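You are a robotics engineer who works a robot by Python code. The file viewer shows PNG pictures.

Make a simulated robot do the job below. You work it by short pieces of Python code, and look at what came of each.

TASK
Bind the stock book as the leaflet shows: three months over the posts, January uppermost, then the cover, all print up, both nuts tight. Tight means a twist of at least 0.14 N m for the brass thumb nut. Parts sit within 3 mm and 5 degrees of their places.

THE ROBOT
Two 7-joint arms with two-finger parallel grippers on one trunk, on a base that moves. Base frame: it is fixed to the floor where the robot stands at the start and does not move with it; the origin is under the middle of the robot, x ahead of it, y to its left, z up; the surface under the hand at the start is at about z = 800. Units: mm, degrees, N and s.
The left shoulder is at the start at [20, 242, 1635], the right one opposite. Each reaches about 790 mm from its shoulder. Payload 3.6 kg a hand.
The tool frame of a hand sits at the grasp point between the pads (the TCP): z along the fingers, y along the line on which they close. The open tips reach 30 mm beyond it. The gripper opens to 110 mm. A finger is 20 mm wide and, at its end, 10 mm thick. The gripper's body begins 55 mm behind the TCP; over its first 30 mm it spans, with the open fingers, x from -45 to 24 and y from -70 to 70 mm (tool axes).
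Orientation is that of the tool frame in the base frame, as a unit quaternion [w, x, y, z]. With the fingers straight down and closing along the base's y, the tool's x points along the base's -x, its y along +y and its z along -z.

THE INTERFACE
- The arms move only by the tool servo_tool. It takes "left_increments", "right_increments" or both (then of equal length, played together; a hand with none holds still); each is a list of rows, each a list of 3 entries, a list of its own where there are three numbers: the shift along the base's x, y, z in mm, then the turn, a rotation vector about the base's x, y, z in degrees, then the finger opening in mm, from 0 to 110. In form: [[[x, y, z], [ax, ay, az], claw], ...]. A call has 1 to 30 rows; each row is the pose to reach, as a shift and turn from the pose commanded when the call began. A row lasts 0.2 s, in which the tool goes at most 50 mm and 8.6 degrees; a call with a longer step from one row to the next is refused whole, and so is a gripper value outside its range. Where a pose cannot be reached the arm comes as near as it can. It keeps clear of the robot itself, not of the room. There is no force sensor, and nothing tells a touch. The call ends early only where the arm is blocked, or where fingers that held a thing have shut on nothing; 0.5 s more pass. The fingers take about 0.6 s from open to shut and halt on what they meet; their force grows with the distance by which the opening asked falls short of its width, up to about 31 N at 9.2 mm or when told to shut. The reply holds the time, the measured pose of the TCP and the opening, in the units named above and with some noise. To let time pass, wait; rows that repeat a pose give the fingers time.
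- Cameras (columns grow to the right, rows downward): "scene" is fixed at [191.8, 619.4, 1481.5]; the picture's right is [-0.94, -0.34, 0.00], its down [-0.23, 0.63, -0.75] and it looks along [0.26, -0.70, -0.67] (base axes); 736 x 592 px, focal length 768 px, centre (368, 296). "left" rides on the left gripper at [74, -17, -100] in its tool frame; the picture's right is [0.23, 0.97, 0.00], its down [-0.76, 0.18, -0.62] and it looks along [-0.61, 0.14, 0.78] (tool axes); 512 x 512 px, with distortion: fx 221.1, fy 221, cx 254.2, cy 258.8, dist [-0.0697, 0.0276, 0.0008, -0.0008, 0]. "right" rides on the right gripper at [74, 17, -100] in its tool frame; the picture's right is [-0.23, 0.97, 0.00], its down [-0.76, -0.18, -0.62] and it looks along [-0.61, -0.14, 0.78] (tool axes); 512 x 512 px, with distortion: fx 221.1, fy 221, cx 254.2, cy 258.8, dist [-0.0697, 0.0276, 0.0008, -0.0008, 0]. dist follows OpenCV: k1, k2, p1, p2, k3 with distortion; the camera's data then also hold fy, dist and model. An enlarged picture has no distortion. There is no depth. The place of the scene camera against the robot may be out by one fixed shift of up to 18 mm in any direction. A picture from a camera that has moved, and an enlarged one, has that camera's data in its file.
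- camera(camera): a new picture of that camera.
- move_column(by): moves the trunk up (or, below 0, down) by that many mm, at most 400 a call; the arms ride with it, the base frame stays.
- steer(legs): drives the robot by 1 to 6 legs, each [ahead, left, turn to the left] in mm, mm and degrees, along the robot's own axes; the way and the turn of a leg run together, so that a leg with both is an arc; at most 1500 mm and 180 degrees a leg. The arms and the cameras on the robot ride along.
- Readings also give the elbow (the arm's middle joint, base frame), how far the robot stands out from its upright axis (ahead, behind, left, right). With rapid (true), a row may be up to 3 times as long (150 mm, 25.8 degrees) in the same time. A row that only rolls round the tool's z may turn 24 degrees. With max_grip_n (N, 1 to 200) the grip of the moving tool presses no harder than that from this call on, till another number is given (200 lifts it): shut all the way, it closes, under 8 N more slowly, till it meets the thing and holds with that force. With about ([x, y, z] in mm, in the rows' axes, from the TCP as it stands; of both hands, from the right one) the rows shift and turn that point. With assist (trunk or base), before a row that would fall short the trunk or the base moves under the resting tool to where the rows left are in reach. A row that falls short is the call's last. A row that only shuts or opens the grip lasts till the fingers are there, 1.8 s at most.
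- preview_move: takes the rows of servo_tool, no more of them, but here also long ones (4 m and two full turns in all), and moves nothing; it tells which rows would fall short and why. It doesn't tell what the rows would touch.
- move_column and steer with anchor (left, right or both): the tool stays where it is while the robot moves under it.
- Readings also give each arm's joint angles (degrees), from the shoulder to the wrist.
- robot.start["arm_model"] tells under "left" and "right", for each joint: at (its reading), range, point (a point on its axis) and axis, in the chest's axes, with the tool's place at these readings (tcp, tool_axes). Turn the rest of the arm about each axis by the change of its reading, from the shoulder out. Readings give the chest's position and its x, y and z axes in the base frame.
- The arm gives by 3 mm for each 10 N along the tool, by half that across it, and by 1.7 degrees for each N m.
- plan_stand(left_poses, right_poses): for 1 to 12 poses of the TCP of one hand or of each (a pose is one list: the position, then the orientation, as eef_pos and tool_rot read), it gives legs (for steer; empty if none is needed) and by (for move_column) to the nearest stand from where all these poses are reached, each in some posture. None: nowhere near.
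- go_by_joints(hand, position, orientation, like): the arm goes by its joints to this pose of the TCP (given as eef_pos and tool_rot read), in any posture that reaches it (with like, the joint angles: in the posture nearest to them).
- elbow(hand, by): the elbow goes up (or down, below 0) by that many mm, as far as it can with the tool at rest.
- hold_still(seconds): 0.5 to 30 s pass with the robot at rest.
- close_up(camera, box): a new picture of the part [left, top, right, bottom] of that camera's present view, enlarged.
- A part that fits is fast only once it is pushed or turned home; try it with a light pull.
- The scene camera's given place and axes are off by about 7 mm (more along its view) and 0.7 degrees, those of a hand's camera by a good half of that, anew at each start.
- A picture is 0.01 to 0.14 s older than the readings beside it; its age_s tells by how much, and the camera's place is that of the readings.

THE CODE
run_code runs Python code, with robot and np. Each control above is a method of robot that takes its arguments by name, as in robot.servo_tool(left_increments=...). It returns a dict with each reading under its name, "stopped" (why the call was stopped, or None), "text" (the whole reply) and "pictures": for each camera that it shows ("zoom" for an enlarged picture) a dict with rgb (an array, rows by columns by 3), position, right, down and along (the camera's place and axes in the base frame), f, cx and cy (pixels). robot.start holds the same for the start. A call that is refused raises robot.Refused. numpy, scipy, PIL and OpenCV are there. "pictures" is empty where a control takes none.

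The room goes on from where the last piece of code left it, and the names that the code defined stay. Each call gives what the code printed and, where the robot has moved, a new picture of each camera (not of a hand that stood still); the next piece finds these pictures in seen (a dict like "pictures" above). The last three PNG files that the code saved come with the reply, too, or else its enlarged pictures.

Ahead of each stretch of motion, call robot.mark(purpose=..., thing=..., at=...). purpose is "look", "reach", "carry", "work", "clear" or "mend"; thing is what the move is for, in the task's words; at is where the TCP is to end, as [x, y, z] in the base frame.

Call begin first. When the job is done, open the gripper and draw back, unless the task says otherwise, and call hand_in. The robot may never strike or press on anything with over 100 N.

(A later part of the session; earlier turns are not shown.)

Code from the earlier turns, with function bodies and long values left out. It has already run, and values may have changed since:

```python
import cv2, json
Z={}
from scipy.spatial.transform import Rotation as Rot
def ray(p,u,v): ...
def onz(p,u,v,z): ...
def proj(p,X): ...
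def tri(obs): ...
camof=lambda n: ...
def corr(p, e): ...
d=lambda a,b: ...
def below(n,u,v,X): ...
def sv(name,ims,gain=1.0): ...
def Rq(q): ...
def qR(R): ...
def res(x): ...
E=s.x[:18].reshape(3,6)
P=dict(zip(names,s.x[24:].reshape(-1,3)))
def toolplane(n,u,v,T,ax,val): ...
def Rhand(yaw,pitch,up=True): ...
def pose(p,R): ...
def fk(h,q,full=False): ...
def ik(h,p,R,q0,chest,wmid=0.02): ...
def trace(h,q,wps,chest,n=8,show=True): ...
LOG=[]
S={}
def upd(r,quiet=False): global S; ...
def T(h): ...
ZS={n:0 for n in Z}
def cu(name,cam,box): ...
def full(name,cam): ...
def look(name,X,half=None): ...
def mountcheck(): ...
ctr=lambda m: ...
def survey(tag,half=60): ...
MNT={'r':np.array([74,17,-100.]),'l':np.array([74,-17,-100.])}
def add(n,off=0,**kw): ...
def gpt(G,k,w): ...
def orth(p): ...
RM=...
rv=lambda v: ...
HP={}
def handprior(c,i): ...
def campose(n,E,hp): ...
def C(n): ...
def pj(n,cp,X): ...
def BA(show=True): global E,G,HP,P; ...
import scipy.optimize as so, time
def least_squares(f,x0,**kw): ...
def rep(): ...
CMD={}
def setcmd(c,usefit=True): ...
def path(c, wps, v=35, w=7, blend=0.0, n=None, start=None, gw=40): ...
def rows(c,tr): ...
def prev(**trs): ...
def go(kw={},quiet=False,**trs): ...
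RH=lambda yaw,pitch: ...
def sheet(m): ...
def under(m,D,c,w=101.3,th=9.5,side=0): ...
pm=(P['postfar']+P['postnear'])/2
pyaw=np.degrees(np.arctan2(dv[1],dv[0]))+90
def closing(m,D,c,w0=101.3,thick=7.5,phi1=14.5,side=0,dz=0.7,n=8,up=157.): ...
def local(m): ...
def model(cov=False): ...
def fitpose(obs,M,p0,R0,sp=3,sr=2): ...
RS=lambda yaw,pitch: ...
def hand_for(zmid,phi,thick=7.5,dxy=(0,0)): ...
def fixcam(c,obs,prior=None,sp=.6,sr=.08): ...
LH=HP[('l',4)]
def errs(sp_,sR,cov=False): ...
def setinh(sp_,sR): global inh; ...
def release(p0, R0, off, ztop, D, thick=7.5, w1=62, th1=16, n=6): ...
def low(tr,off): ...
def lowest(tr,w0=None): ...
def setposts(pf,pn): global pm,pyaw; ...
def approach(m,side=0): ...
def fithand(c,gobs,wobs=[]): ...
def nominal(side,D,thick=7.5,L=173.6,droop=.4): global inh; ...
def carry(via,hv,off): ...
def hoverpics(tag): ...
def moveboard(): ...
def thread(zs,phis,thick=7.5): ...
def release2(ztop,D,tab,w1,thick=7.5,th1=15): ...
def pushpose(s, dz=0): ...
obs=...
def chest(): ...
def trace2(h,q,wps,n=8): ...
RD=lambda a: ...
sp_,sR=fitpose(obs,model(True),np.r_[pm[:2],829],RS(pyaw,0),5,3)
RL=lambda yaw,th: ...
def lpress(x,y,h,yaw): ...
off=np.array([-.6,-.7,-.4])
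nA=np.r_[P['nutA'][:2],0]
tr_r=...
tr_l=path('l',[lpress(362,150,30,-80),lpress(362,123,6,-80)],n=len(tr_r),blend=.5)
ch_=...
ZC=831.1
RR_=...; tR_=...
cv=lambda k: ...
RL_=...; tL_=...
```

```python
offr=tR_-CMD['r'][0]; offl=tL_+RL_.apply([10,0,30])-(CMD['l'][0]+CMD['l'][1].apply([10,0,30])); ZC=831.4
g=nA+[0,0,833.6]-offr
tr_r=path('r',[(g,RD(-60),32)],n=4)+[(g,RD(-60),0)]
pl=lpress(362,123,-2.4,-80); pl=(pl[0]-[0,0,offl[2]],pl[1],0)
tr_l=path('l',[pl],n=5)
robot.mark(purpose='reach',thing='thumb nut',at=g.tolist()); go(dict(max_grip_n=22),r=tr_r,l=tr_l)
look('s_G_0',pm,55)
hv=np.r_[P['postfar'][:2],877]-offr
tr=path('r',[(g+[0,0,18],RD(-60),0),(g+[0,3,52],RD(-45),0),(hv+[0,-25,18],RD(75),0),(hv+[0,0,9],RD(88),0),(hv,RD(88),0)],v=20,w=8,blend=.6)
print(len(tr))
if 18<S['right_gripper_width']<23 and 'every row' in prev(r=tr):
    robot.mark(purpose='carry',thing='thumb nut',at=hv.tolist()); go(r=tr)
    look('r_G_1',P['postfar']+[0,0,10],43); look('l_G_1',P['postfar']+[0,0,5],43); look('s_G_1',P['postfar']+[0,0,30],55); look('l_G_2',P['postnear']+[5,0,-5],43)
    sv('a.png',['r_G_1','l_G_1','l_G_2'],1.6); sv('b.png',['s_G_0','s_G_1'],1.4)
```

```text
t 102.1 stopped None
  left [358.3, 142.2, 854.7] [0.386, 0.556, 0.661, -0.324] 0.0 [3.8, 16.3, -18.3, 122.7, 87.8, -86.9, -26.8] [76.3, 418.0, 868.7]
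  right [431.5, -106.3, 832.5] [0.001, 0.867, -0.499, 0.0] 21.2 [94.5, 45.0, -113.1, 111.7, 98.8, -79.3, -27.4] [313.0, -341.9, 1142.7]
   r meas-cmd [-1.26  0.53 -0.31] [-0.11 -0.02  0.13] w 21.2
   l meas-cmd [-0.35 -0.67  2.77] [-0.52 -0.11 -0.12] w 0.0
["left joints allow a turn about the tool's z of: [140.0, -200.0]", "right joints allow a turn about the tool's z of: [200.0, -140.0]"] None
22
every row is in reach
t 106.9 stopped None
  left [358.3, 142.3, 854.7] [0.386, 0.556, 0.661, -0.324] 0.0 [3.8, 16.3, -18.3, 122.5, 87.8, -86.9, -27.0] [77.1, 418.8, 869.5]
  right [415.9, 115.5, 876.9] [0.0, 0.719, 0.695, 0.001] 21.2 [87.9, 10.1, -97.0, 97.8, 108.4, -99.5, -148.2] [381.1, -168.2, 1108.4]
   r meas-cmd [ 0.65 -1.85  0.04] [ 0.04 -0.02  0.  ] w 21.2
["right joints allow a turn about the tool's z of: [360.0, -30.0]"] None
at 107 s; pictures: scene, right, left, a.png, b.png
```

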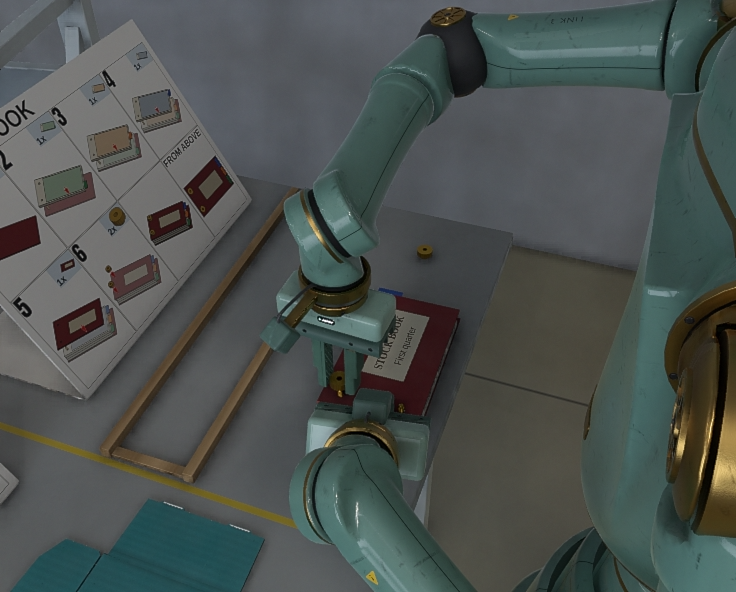

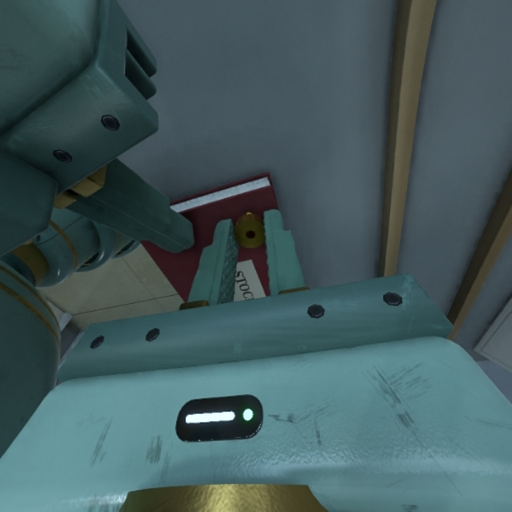

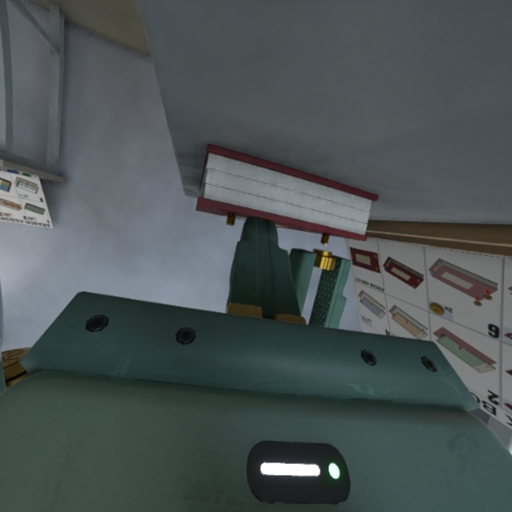

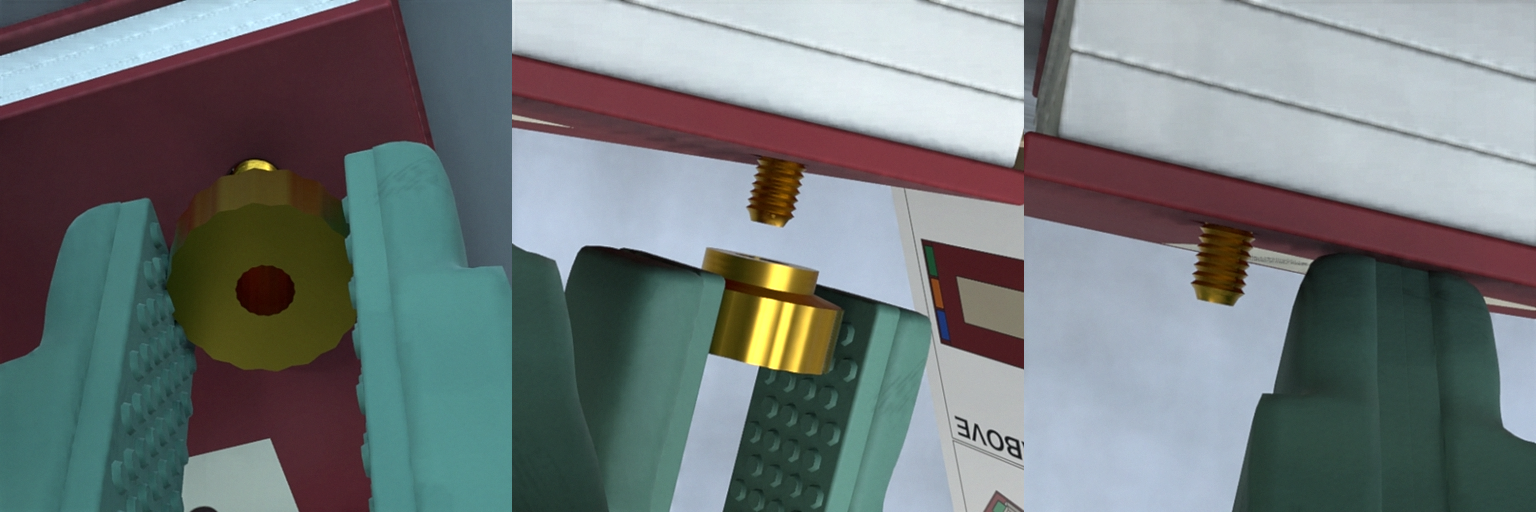

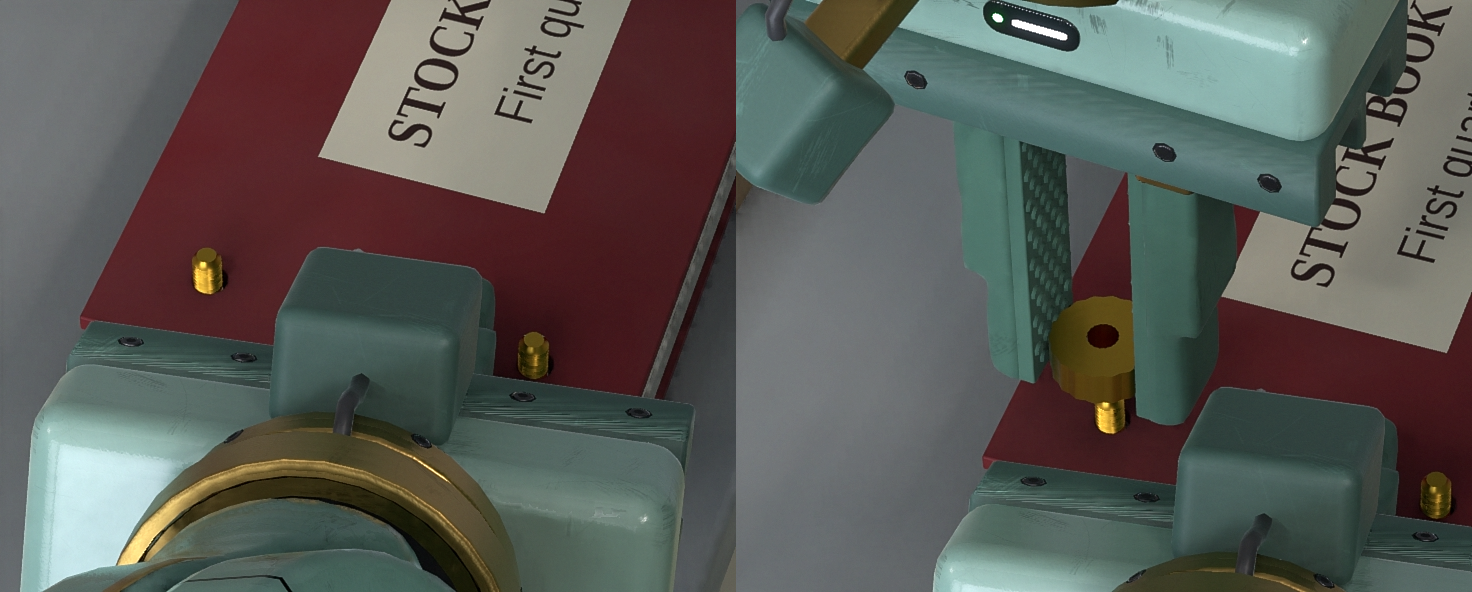

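```python
setposts(onz(C('s_G_0'),206.5,253.5,839.6),onz(C('s_G_0'),534.5,338,839.6))
fithand('l',[('s_G_1',('so',-1,1),1033-736,481),('s_G_1',('si',-1,1),1146-736,497),('s_G_1',('si',-1,-1),1425-736,537)],[('l_G_1','postfar',768-512,224),('l_G_2','postnear',1216-1024,301.5)]*3)
def fitnut(obs,p0):
    cs={n:C(n) for n,*_ in obs}
    s=so.least_squares(lambda x:np.concatenate([proj(cs[n],x+[0,0,h])-[u,v] for n,h,u,v in obs]),p0); print('  res',s.fun); return s.x
nb=fitnut([('l_G_1',0,762-512,259.5),('s_G_1',11.9,1103-736,336)],P['postfar']+[0,0,3]); print('nut bottom - post top',nb-P['postfar'])
t,R=fithand('r',[('s_G_1',('so',1,1),915-736,79),('s_G_1',('si',1,-1),1164-736,152),('s_G_1',('so',1,-1),1269-736,183)],[('r_G_1',nb+[0,0,11.9],265,290)])
print('nut in tool',R.inv().apply(nb-t), toolplane('r_G_1',265,290,(t,R),2,21.7))
```

```text
[379.68 116.32 839.6 ] 91.48232268983956 70.0092896275564
  res [ 0.81  0.71  0.51  0.55 -0.61 -0.37  0.55 -0.03 -0.55 -0.24  0.55 -0.03 -0.55 -0.24  0.55 -0.03 -0.55 -0.24] 
  act-cmd [ 0.47 -0.45  2.64] [-0.46 -0.1  -0.15]
  res [ 0.64  0.05  1.03 -0.31]
nut bottom - post top [ 0.87 -0.75  4.53]
  res [-63.21 -16.42  28.24  10.46  25.95   9.6    1.05  -7.86] 
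  act-cmd [ -2.09  -9.36 -10.  ] [ 0.43  0.58 -0.6 ]
nut in tool [ 8.33  2.49 22.14] [-0.29 -0.09 21.7 ]
at 107 s; pictures: none, as the robot has not moved
```

```python
HP.pop(('r',len(LOG)-1)); LHOLD=HP[('l',len(LOG)-1)]
base=CMD['r'][0]-(nb-P['postfar'])   # commanded TCP at which the nut's bottom is centred at the post's top
tr=[(base+[0,0,dz],RD(88),0) for dz in(3,1.5,0,-1.5,-3)]
robot.mark(purpose='carry',thing='thumb nut',at=tr[-1][0].tolist()); go(r=tr)
def nutpics(tag,post):
    look(f'r_{tag}_1',P[post]+[0,0,6],43); look(f'l_{tag}_1',P[post]+[0,0,0],43); look(f's_{tag}_1',P[post]+[0,0,6],50)
    sv('a.png',[f'r_{tag}_1',f'l_{tag}_1',Z[f's_{tag}_1']['rgb'][40:552,112:624]],1.6)
nutpics('H','postfar')
```

```text
t 108.2 stopped None
  left [358.3, 142.3, 854.7] [0.386, 0.556, 0.661, -0.324] 0.0 [3.8, 16.3, -18.3, 122.5, 87.8, -86.9, -27.0] [77.1, 418.8, 869.5]
  right [413.0, 117.2, 869.9] [0.001, 0.717, 0.697, 0.0] 21.2 [87.1, 9.9, -97.3, 97.7, 107.3, -99.1, -148.5] [381.1, -165.4, 1104.5]
   r meas-cmd [-0.78 -1.71  1.94] [-0.06 -0.01  0.41] w 21.2
["right joints allow a turn about the tool's z of: [360.0, -30.0]"] None
at 108 s; pictures: scene, right, a.png
```

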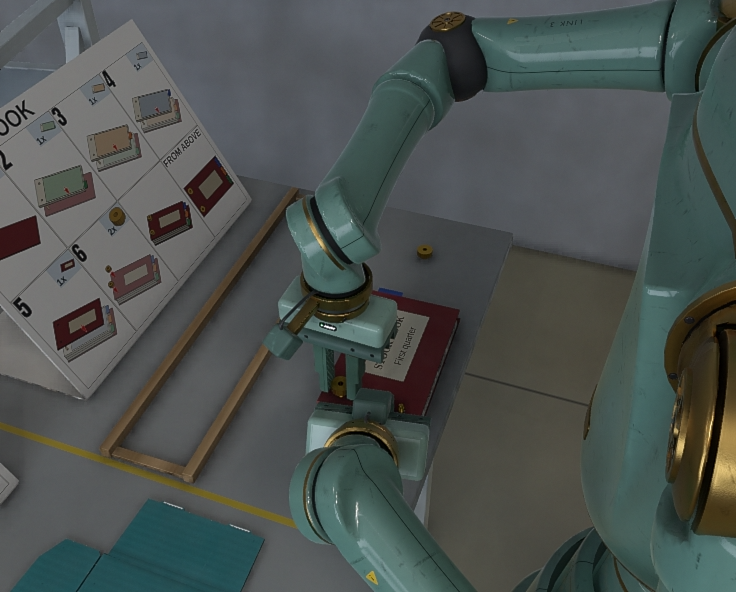

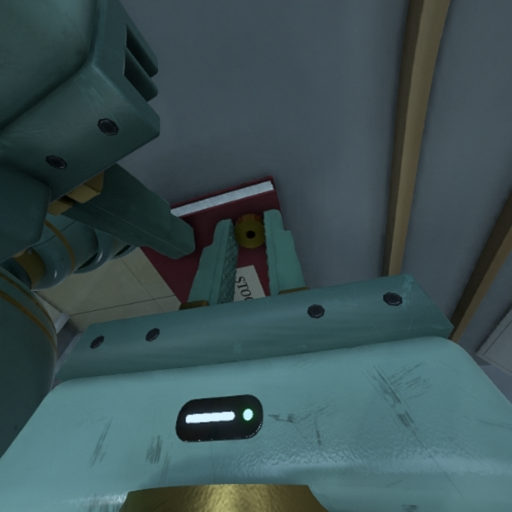

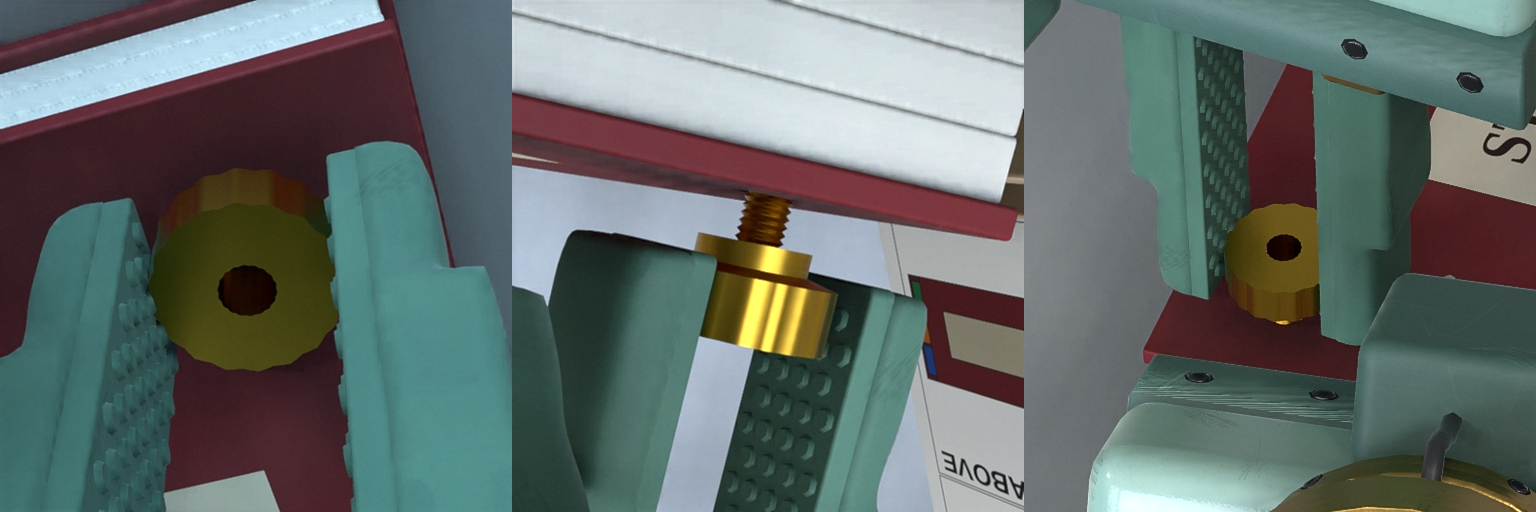

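```python
def nutpos(tag,post,lc,sc=None):
    HP[('l',ZS[f'l_{tag}_1'])]=LHOLD
    if sc is None:
        x=below(f'l_{tag}_1',lc[0]-512,lc[1],P[post])
    else: x=fitnut([(f'l_{tag}_1',0,lc[0]-512,lc[1]),(f's_{tag}_1',11.9,sc[0]-1024+112,sc[1]+40)],P[post])
    print('nut bottom - post top',x-P[post],'cmd',CMD['r'][0]-base); return x
nutpos('H','postfar',(754.5,244),(1284,247.5))
print(toolplane('r_G_1',265,290,(handprior('r',ZS['r_G_1'])[0],Rot.from_matrix(handprior('r',ZS['r_G_1'])[1])),2,21.7),toolplane('r_H_1',247.5,290,(handprior('r',ZS['r_H_1'])[0],Rot.from_matrix(handprior('r',ZS['r_H_1'])[1])),2,21.7))
def turn(a0,a1,z0,z1,g=0,step=20):
    n=int(np.ceil(abs(a1-a0)/step))+1; tt=np.arange(n)+.5; sp=np.minimum(1,np.minimum(tt,n-tt)); s=np.cumsum(sp)/sp.sum()
    return [(base+[0,0,z0+(z1-z0)*k],RD(a0+(a1-a0)*k),g) for k in s]
tr=turn(88,-212,-3,-3); prev(r=tr)
try: prev(r=turn(88,-212,-3,-4))
except Exception as ex: print(ex)
```

```text
res [ 0.9   0.07  1.33 -0.4 ]
nut bottom - post top [-1.01  0.39 -1.86] cmd [ 0.  0. -3.]
[-0.29 -0.09 21.7 ] [-0.3  -0.03 21.7 ]
right hand would fall short: row 10, 11, 12, 13, 14, 15, 16 (row 10: joint 6, 7 at its end (1 is at the shoulder); short by 1.0 mm and 125.0 degrees; another posture of the arm reaches the last pose; with assist the robot looks for a place from which the rows are in reach)
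right hand would fall short: row 10, 11, 12, 13, 14, 15, 16 (row 10: joint 6, 7 at its end (1 is at the shoulder); short by 2.0 mm and 125.0 degrees; another posture of the arm reaches the last pose; with assist the robot looks for a place from which the rows are in reach)
at 108 s; pictures: scene
```

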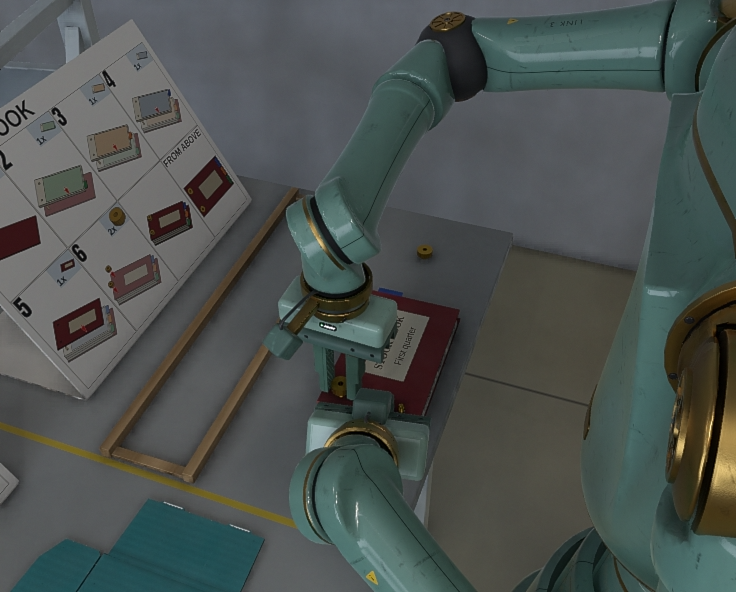

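```python
def rows(c,tr):
    out=[];last=np.zeros(3)
    for p,R,g in tr:
        v=np.degrees((R*CMD[c][1].inv()).as_rotvec()); n=np.linalg.norm(v)
        if n>1e-6:
            v2=v*(1-360/n)
            if np.linalg.norm(v2-last)<np.linalg.norm(v-last): v=v2
        last=v; out.append([(p-CMD[c][0]).round(3).tolist(),v.round(4).tolist(),round(g,2)])
    return out
base=base+[.7,-.3,0]
tr=turn(88,-212,-3,-4)
if 'every row' in prev(r=tr):
    robot.mark(purpose='work',thing='thumb nut',at=tr[-1][0].tolist())
    try:
        go(r=tr); nutpics('I','postfar')
    except robot.Refused as ex: print('refused',ex)
```

```text
every row is in reach
t 111.7 stopped None
  left [358.2, 143.6, 855.5] [0.386, 0.556, 0.661, -0.324] 0.0 [3.8, 16.3, -18.3, 122.7, 87.8, -86.9, -26.8] [73.0, 419.0, 868.0]
  right [413.8, 118.8, 867.5] [0.001, 0.274, 0.962, 0.002] 21.2 [116.1, -3.2, -130.7, 97.7, 120.6, -55.7, 135.2] [379.0, -104.0, 1244.1]
   r meas-cmd [-0.72  0.52  0.06] [ 0.2  -0.11  0.16] w 21.2
["right joints allow a turn about the tool's z of: [60.0, -330.0]"] None
at 112 s; pictures: scene, right, a.png
```

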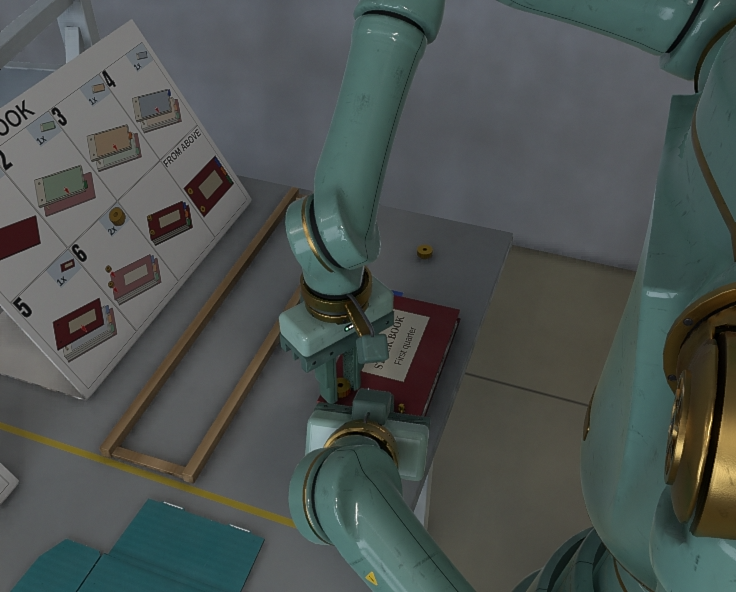

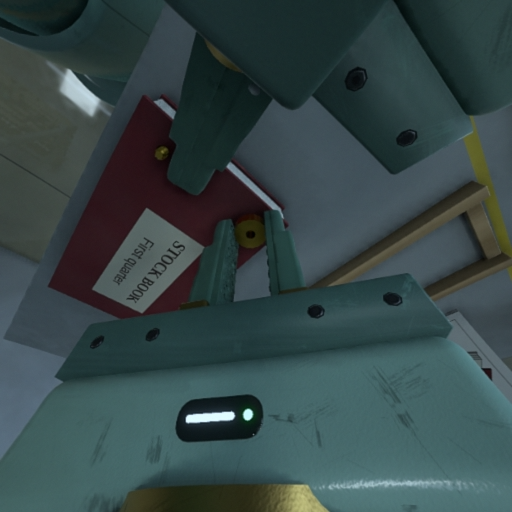

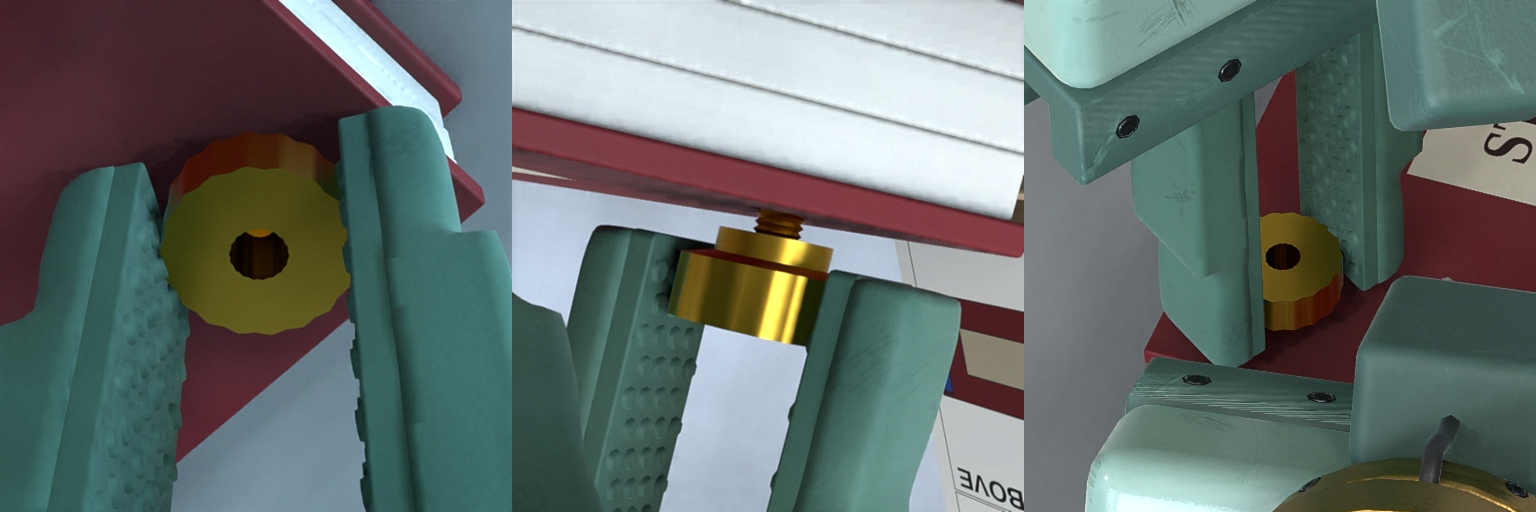

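```python
print(below('s_I_1',1283-1024+112,257+40,P['postfar'])-P['postfar']-[0,0,11.9])
tr=[(CMD['r'][0],CMD['r'][1],29)]+turn(-212,88,-4,-4.8,g=29,step=22)
if 'every row' in prev(r=tr):
    robot.mark(purpose='work',thing='thumb nut',at=tr[-1][0].tolist()); go(r=tr); nutpics('J','postfar')
```

```text
[-0.24 -0.1  -5.44]
every row is in reach
t 115.6 stopped None
  left [358.0, 143.2, 855.5] [0.386, 0.556, 0.661, -0.324] 0.0 [3.8, 16.3, -18.3, 122.6, 87.8, -86.9, -26.9] [73.0, 419.0, 868.0]
  right [413.7, 119.0, 867.0] [0.002, 0.717, 0.697, 0.0] 29.2 [85.0, 9.9, -95.5, 97.2, 106.6, -101.6, -148.0] [380.2, -166.0, 1092.7]
   r meas-cmd [-1.34  0.51  0.06] [-0.2  -0.13  0.39] w 29.2
["right joints allow a turn about the tool's z of: [360.0, -30.0]"] None
at 116 s; pictures: scene, right, a.png
```

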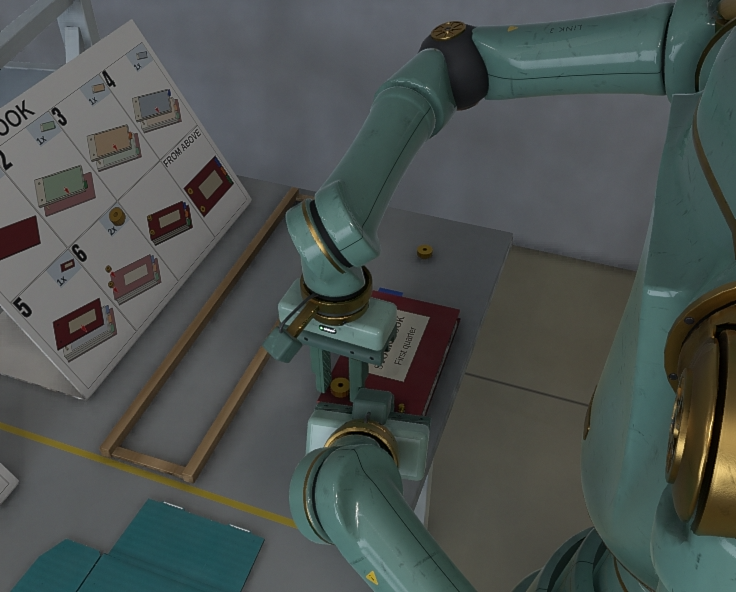

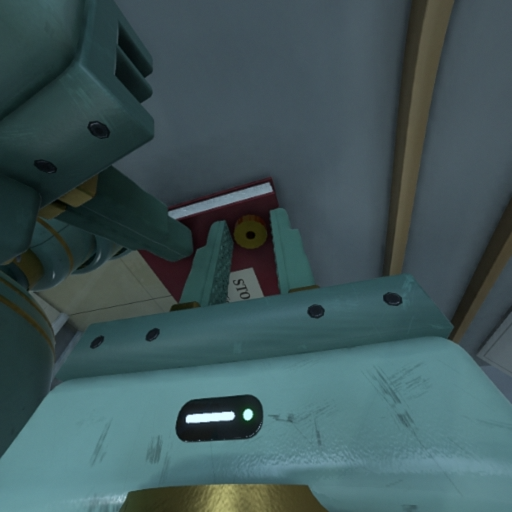

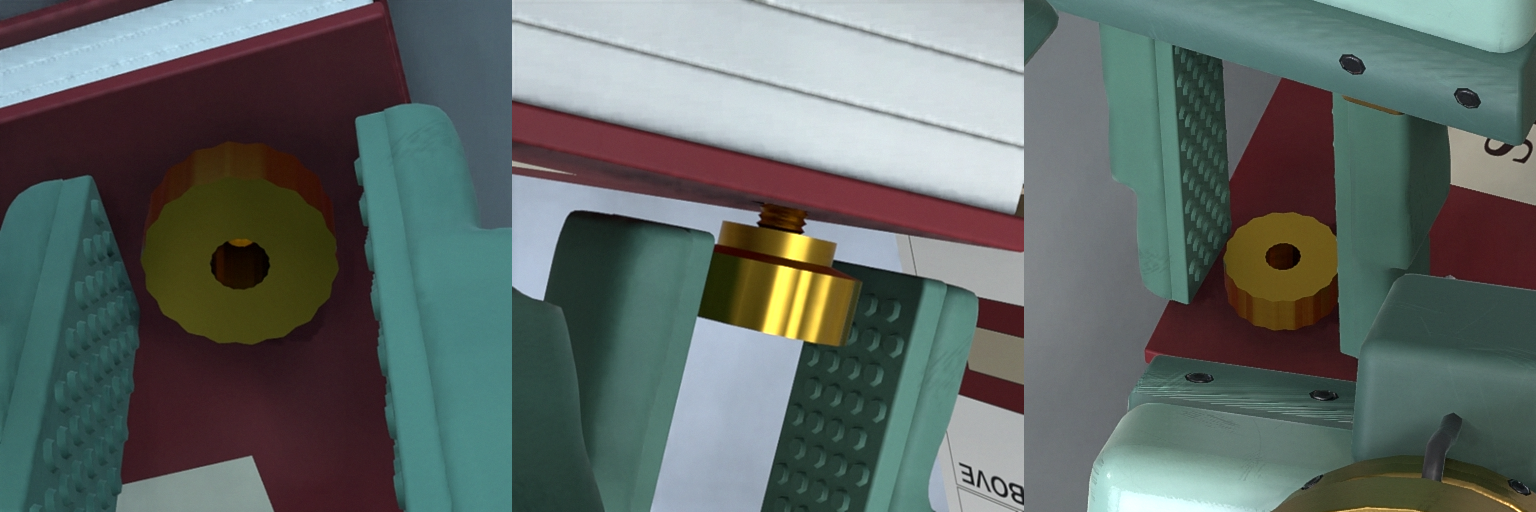

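```python
def intool(n,u,v,z): hp=handprior('r',ZS[n]); HP.pop(('r',ZS[n]),None); return toolplane(n,u,v,(hp[0],Rot.from_matrix(hp[1])),2,z)
print(intool('r_J_1',240,264,20.8))
tr=[(CMD['r'][0],CMD['r'][1],0)]+turn(88,-132,-4.8,-6.8)
if 'every row' in prev(r=tr):
    robot.mark(purpose='work',thing='thumb nut',at=tr[-1][0].tolist()); go(r=tr); nutpics('K','postfar')
```

```text
[-0.19 -0.15 20.8 ]
every row is in reach
t 119.0 stopped None
  left [357.7, 143.1, 855.5] [0.386, 0.556, 0.661, -0.324] 0.0 [3.8, 16.3, -18.3, 122.6, 87.8, -86.9, -26.9] [73.0, 419.0, 868.0]
  right [413.8, 118.5, 865.6] [0.002, -0.409, 0.913, 0.0] 20.8 [105.7, 3.6, -119.0, 97.3, 113.2, -71.6, 62.9] [387.9, -135.9, 1192.5]
   r meas-cmd [-1.12  0.49  0.64] [ 0.11 -0.17  0.19] w 20.8
["right joints allow a turn about the tool's z of: [140.0, -250.0]"] None
at 119 s; pictures: scene, right, a.png
```

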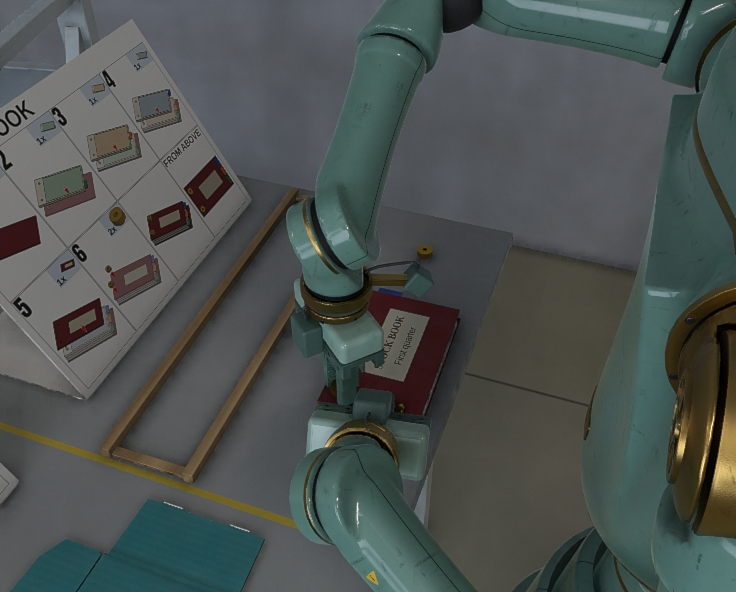

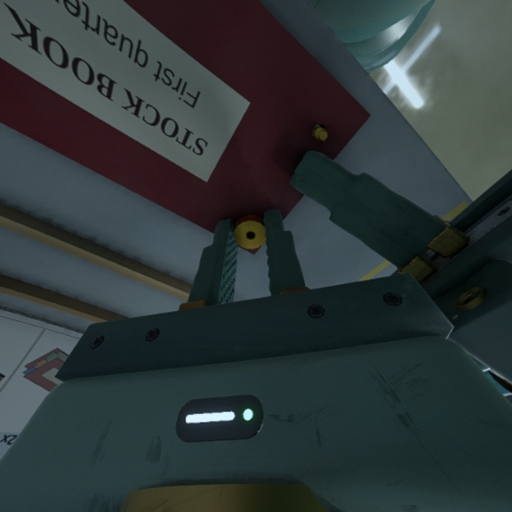

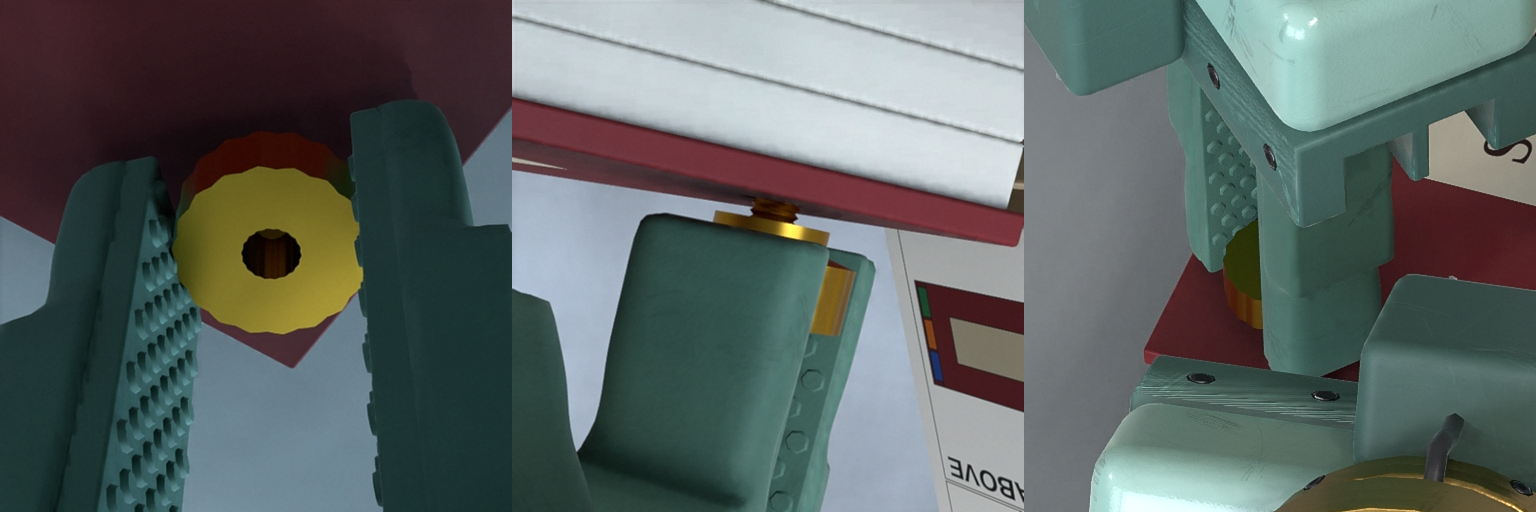

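```python
def run(tr,purpose='work',kw={}):
    if 'every row' not in prev(r=tr): raise Exception('reach')
    robot.mark(purpose=purpose,thing='thumb nut',at=tr[-1][0].tolist()); r=go(kw,r=tr,quiet=True)
    if r['stopped']: raise Exception(r['stopped'])
def back(a0,a1,z0,z1,g=29): return [(CMD['r'][0],CMD['r'][1],g)]+turn(a0,a1,z0,z1,g=g,step=22)
def fwd(a0,a1,z0,z1,step=20): return [(CMD['r'][0],CMD['r'][1],0)]+turn(a0,a1,z0,z1,step=step)
run(turn(-132,-235,-6.8,-6.8))
run(back(-235,100,-6.8,-6.0)); look('l_L_0',P['postfar'],43)
run(fwd(100,-235,-6.0,-7.1)); nutpics('L','postfar'); sv('b.png',['l_L_0'],1.6); print(S['right_joint angles'])
```

```text
every row is in reach
   r meas-cmd [-0.92 -0.22  0.8 ] [-0.01 -0.15 -0.08] w 20.8
["right joints allow a turn about the tool's z of: [30.0, -350.0]"] None
every row is in reach
   r meas-cmd [-1.2  -0.69 -0.16] [-0.28 -0.1   0.57] w 29.0
["right joints allow a turn about the tool's z of: [360.0, -10.0]"] None
every row is in reach
   r meas-cmd [-0.41 -1.12  0.89] [ 0.25 -0.14  0.44] w 20.8
["right joints allow a turn about the tool's z of: [30.0, -350.0]"] None
[117.1, -4.7, -132.7, 97.3, 122.0, -53.1, 156.3]
at 130 s; pictures: scene, right, a.png, b.png
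```

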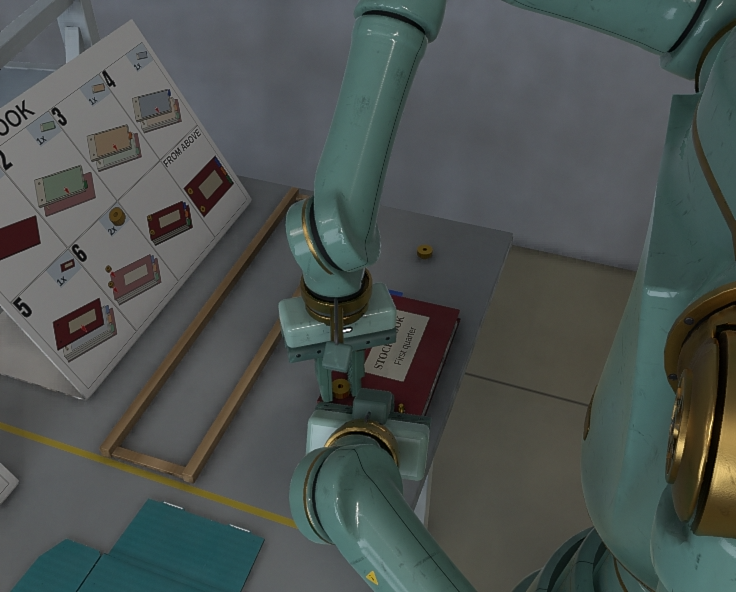

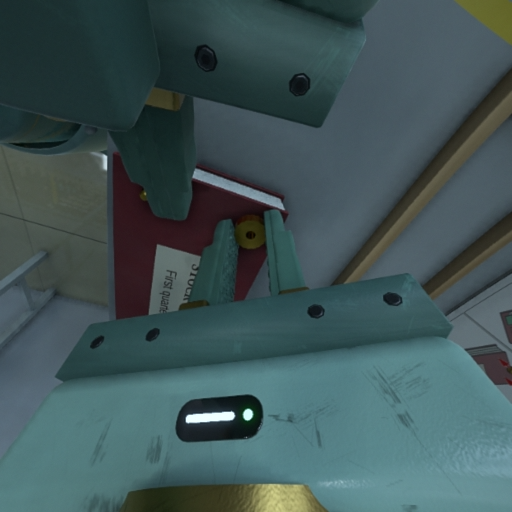

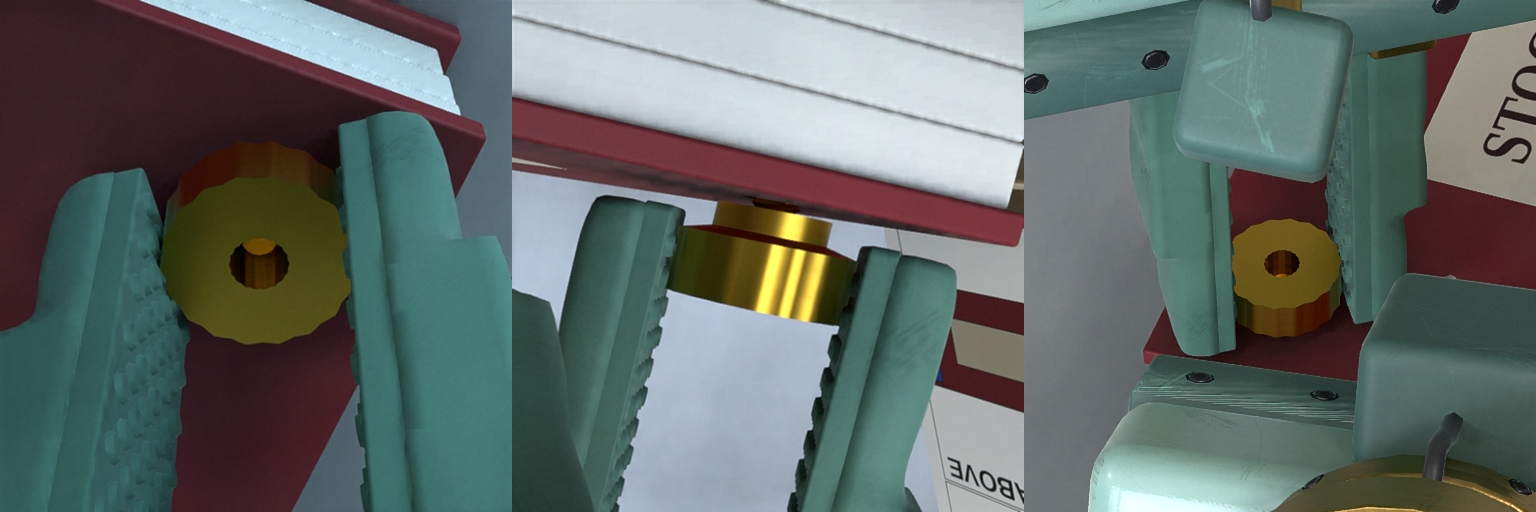

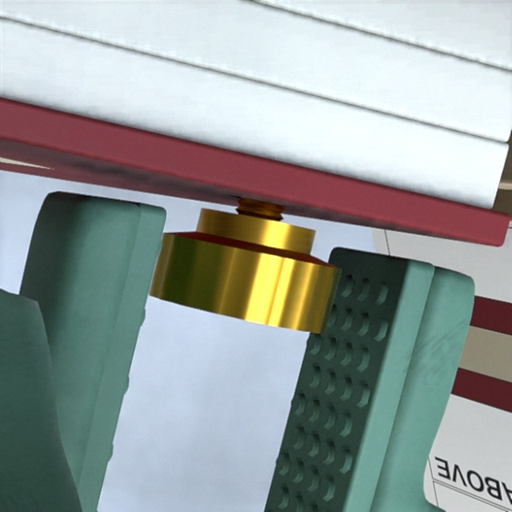

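```python
from scipy.ndimage import map_coordinates
def nutface(n,z=21.0,res=.08,half=14):
    p=Z[n]; e=E[1]; o=MNT['r']+RM['r']@e[:3]; M=RM['r']@rv(e[3:])
    g=np.arange(-half,half,res); X,Y=np.meshgrid(g,g); c=(np.stack([X,Y,0*X+z],-1)-o)@M
    return cv2.remap(p['rgb'],(p['f']*c[...,0]/c[...,2]+p['cx']).astype('f4'),(p['f']*c[...,1]/c[...,2]+p['cy']).astype('f4'),cv2.INTER_CUBIC)
def rnut(name): return cu(name,'right',[207,190,293,276])
run(back(-235,100,-7.1,-7.0)); rnut('r_M_0')
run(fwd(100,-235,-7.0,-7.9)); rnut('r_M_2'); nutpics('M','postfar'); print(S['right_joint angles'])
sv('b.png',[nutface(n) for n in('r_J_1','r_K_1','r_M_0','r_M_2')],1.8)
```

```text
every row is in reach
   r meas-cmd [-0.64 -0.67 -0.27] [-0.03  0.09  0.52] w 29.2
["right joints allow a turn about the tool's z of: [360.0, -10.0]"] None
every row is in reach
   r meas-cmd [-0.84 -0.32 -0.55] [-0.09 -0.16  0.03] w 21.0
["right joints allow a turn about the tool's z of: [30.0, -350.0]"] None
[116.7, -4.8, -132.4, 97.0, 121.6, -53.9, 157.3]
at 139 s; pictures: scene, a.png, b.png
```

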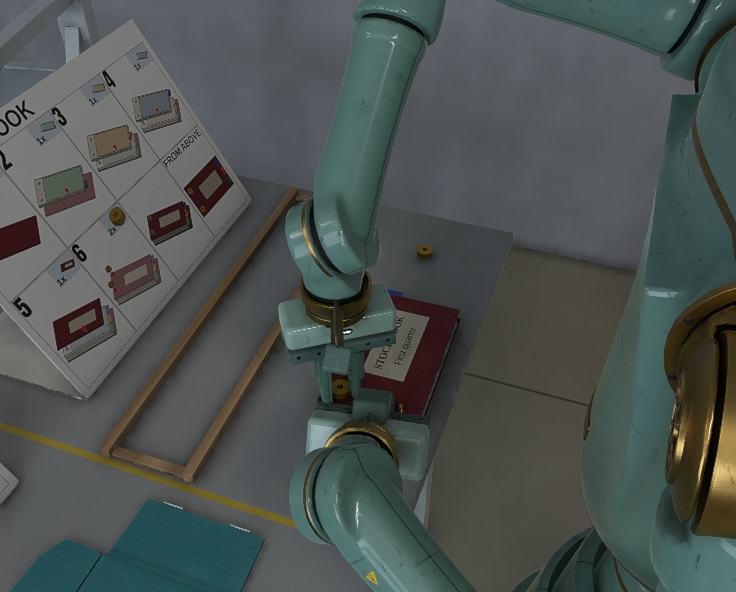

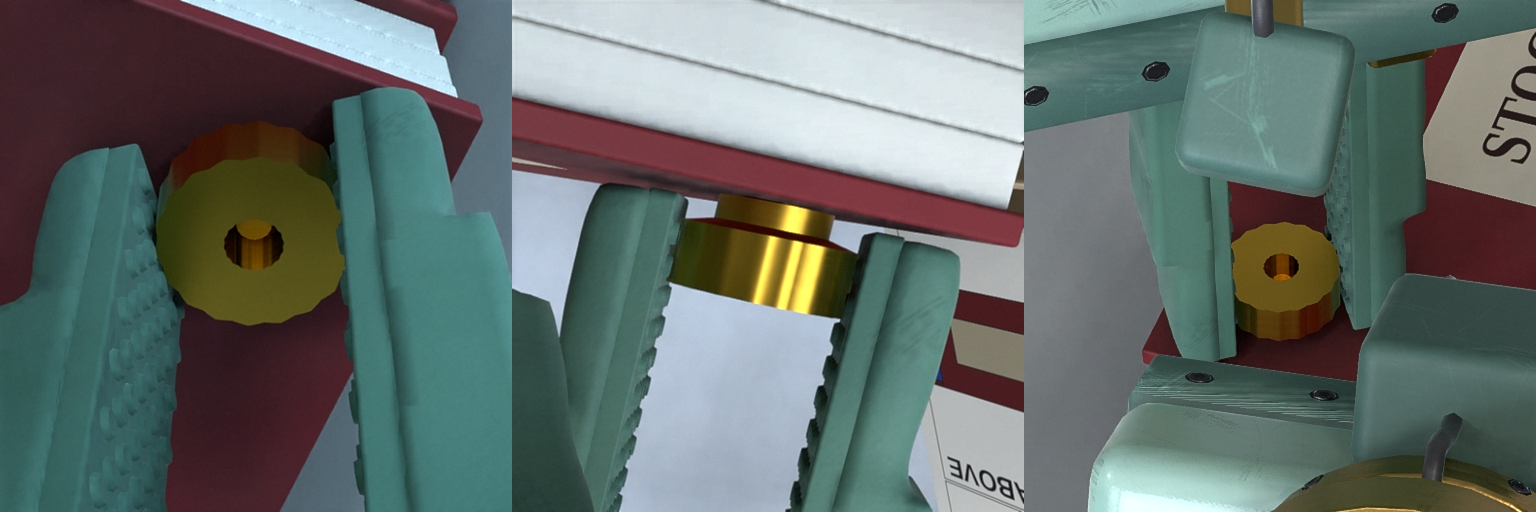

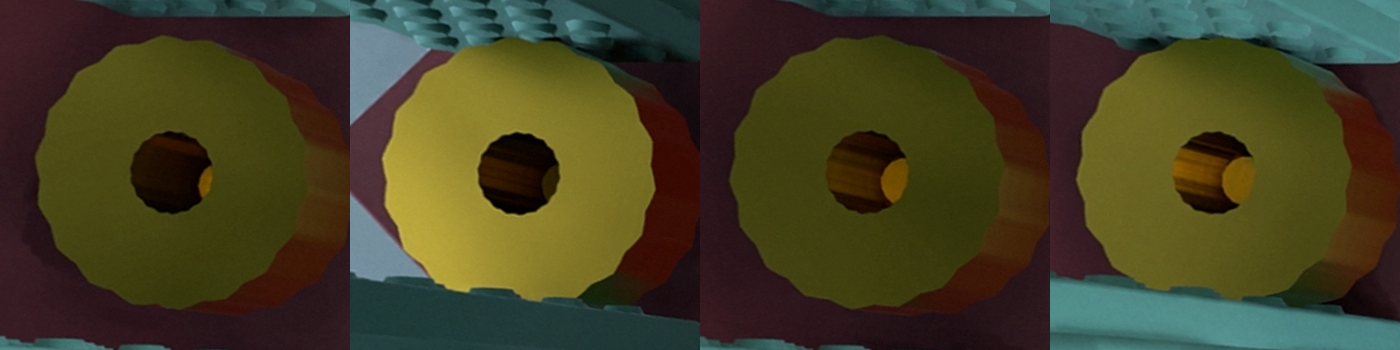

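```python
def phase(n,N=None):
    im=nutface(n).astype(float); ye=(np.minimum(im[...,0],im[...,1])-im[...,2])/(im.sum(-1)+10); ye=cv2.GaussianBlur(ye,(0,0),1.0)
    th=np.radians(np.arange(115,245,.5)); rr=np.arange(120,155,.25); c=np.array([171.,173.])
    for it in range(3):
        v=map_coordinates(ye,[c[1]+np.outer(np.sin(th),rr),c[0]+np.outer(np.cos(th),rr)],order=1); gr=np.clip(-np.gradient(v,axis=1),0,None)**3; r=(gr*rr).sum(1)/gr.sum(1)
        k=np.linalg.lstsq(np.c_[np.cos(th),np.sin(th)],r-134.5,rcond=None)[0]; c=c+k
    out=[]
    for n_ in ([N] if N else range(16,23)):
        A=np.c_[np.cos(n_*th),np.sin(n_*th),np.ones_like(th),np.cos(th),np.sin(th)]; k=np.linalg.lstsq(A,r,rcond=None)[0]
        out.append((n_,round(float(np.hypot(k[0],k[1])),2),round(float(np.degrees(np.arctan2(k[1],k[0]))/n_%(360/n_)),1)))
    return max(out,key=lambda o:o[1]),((c-175)*.08).round(2)
for n in('r_G_1','r_H_1','r_I_1','r_J_1','r_K_1','r_L_1','r_M_0','r_M_2'): print(n,phase(n))
run(back(-235,-20,-7.9,-7.4)); rnut('r_N_0'); print(phase('r_N_0'))
run(fwd(-20,-90,-7.4,-7.4,step=15)); rnut('r_N_2'); print(phase('r_N_2')); nutpics('N','postfar'); print(S['right_joint angles'])
```

```text
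r_G_1 ((18, 2.17, 6.4), array([ 0.03, -0.07]))
r_H_1 ((18, 2.15, 6.5), array([-0.02, -0.06]))
r_I_1 ((18, 2.25, 6.1), array([ 0.11, -0.03]))
r_J_1 ((18, 2.11, 6.5), array([-0.44, -0.25]))
r_K_1 ((18, 1.86, 6.6), array([-0.71, -0.14]))
r_L_1 ((18, 1.98, 1.4), array([-0.52, -0.2 ]))
r_M_0 ((18, 2.04, 16.7), array([-0.85, -0.26]))
r_M_2 ((17, 2.01, 6.6), array([-1.14, -0.32]))
every row is in reach
   r meas-cmd [ 0.12  0.17 -0.64] [-0.04  0.22  0.31] w 28.6
["right joints allow a turn about the tool's z of: [250.0, -130.0]"] None
((18, 2.07, 12.3), array([-1.98, -0.19]))
every row is in reach
   r meas-cmd [-1.36 -0.3  -1.86] [0.18 0.17 0.07] w 20.7
["right joints allow a turn about the tool's z of: [180.0, -200.0]"] None
((18, 2.12, 12.3), array([-1.28, -0.33]))
[99.9, 6.2, -112.9, 96.9, 110.7, -79.3, 23.4]
at 144 s; pictures: scene, right, a.png
```

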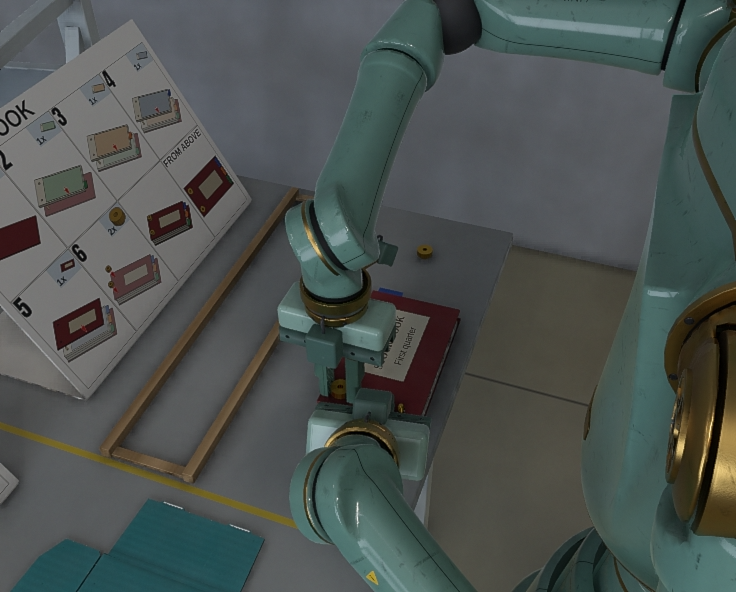

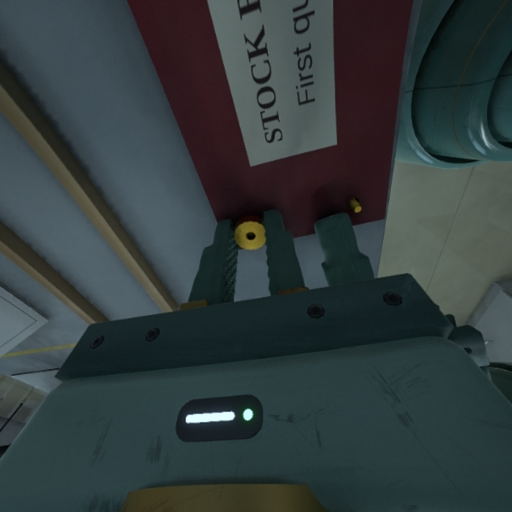

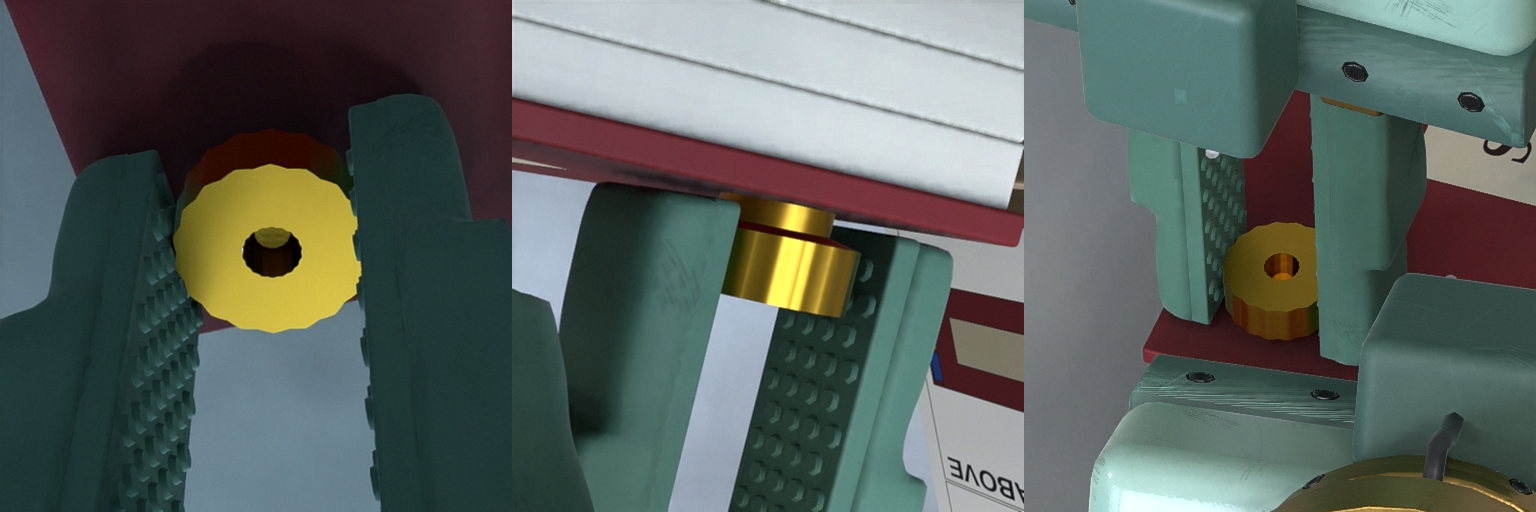

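```python
run(turn(-90,-160,-7.4,-7.4,step=15)); rnut('r_O_2'); print(phase('r_O_2',18)); nutpics('O','postfar'); print(S['right_joint angles'])
```

```text
every row is in reach
   r meas-cmd [-1.59 -0.53 -1.91] [ 0.2  -0.04  0.36] w 20.7
["right joints allow a turn about the tool's z of: [110.0, -270.0]"] None
((18, 2.23, 12.5), array([-1.22, -0.32]))
[107.8, 2.3, -121.7, 97.3, 114.2, -67.9, 89.3]
at 146 s; pictures: scene, right, a.png
```

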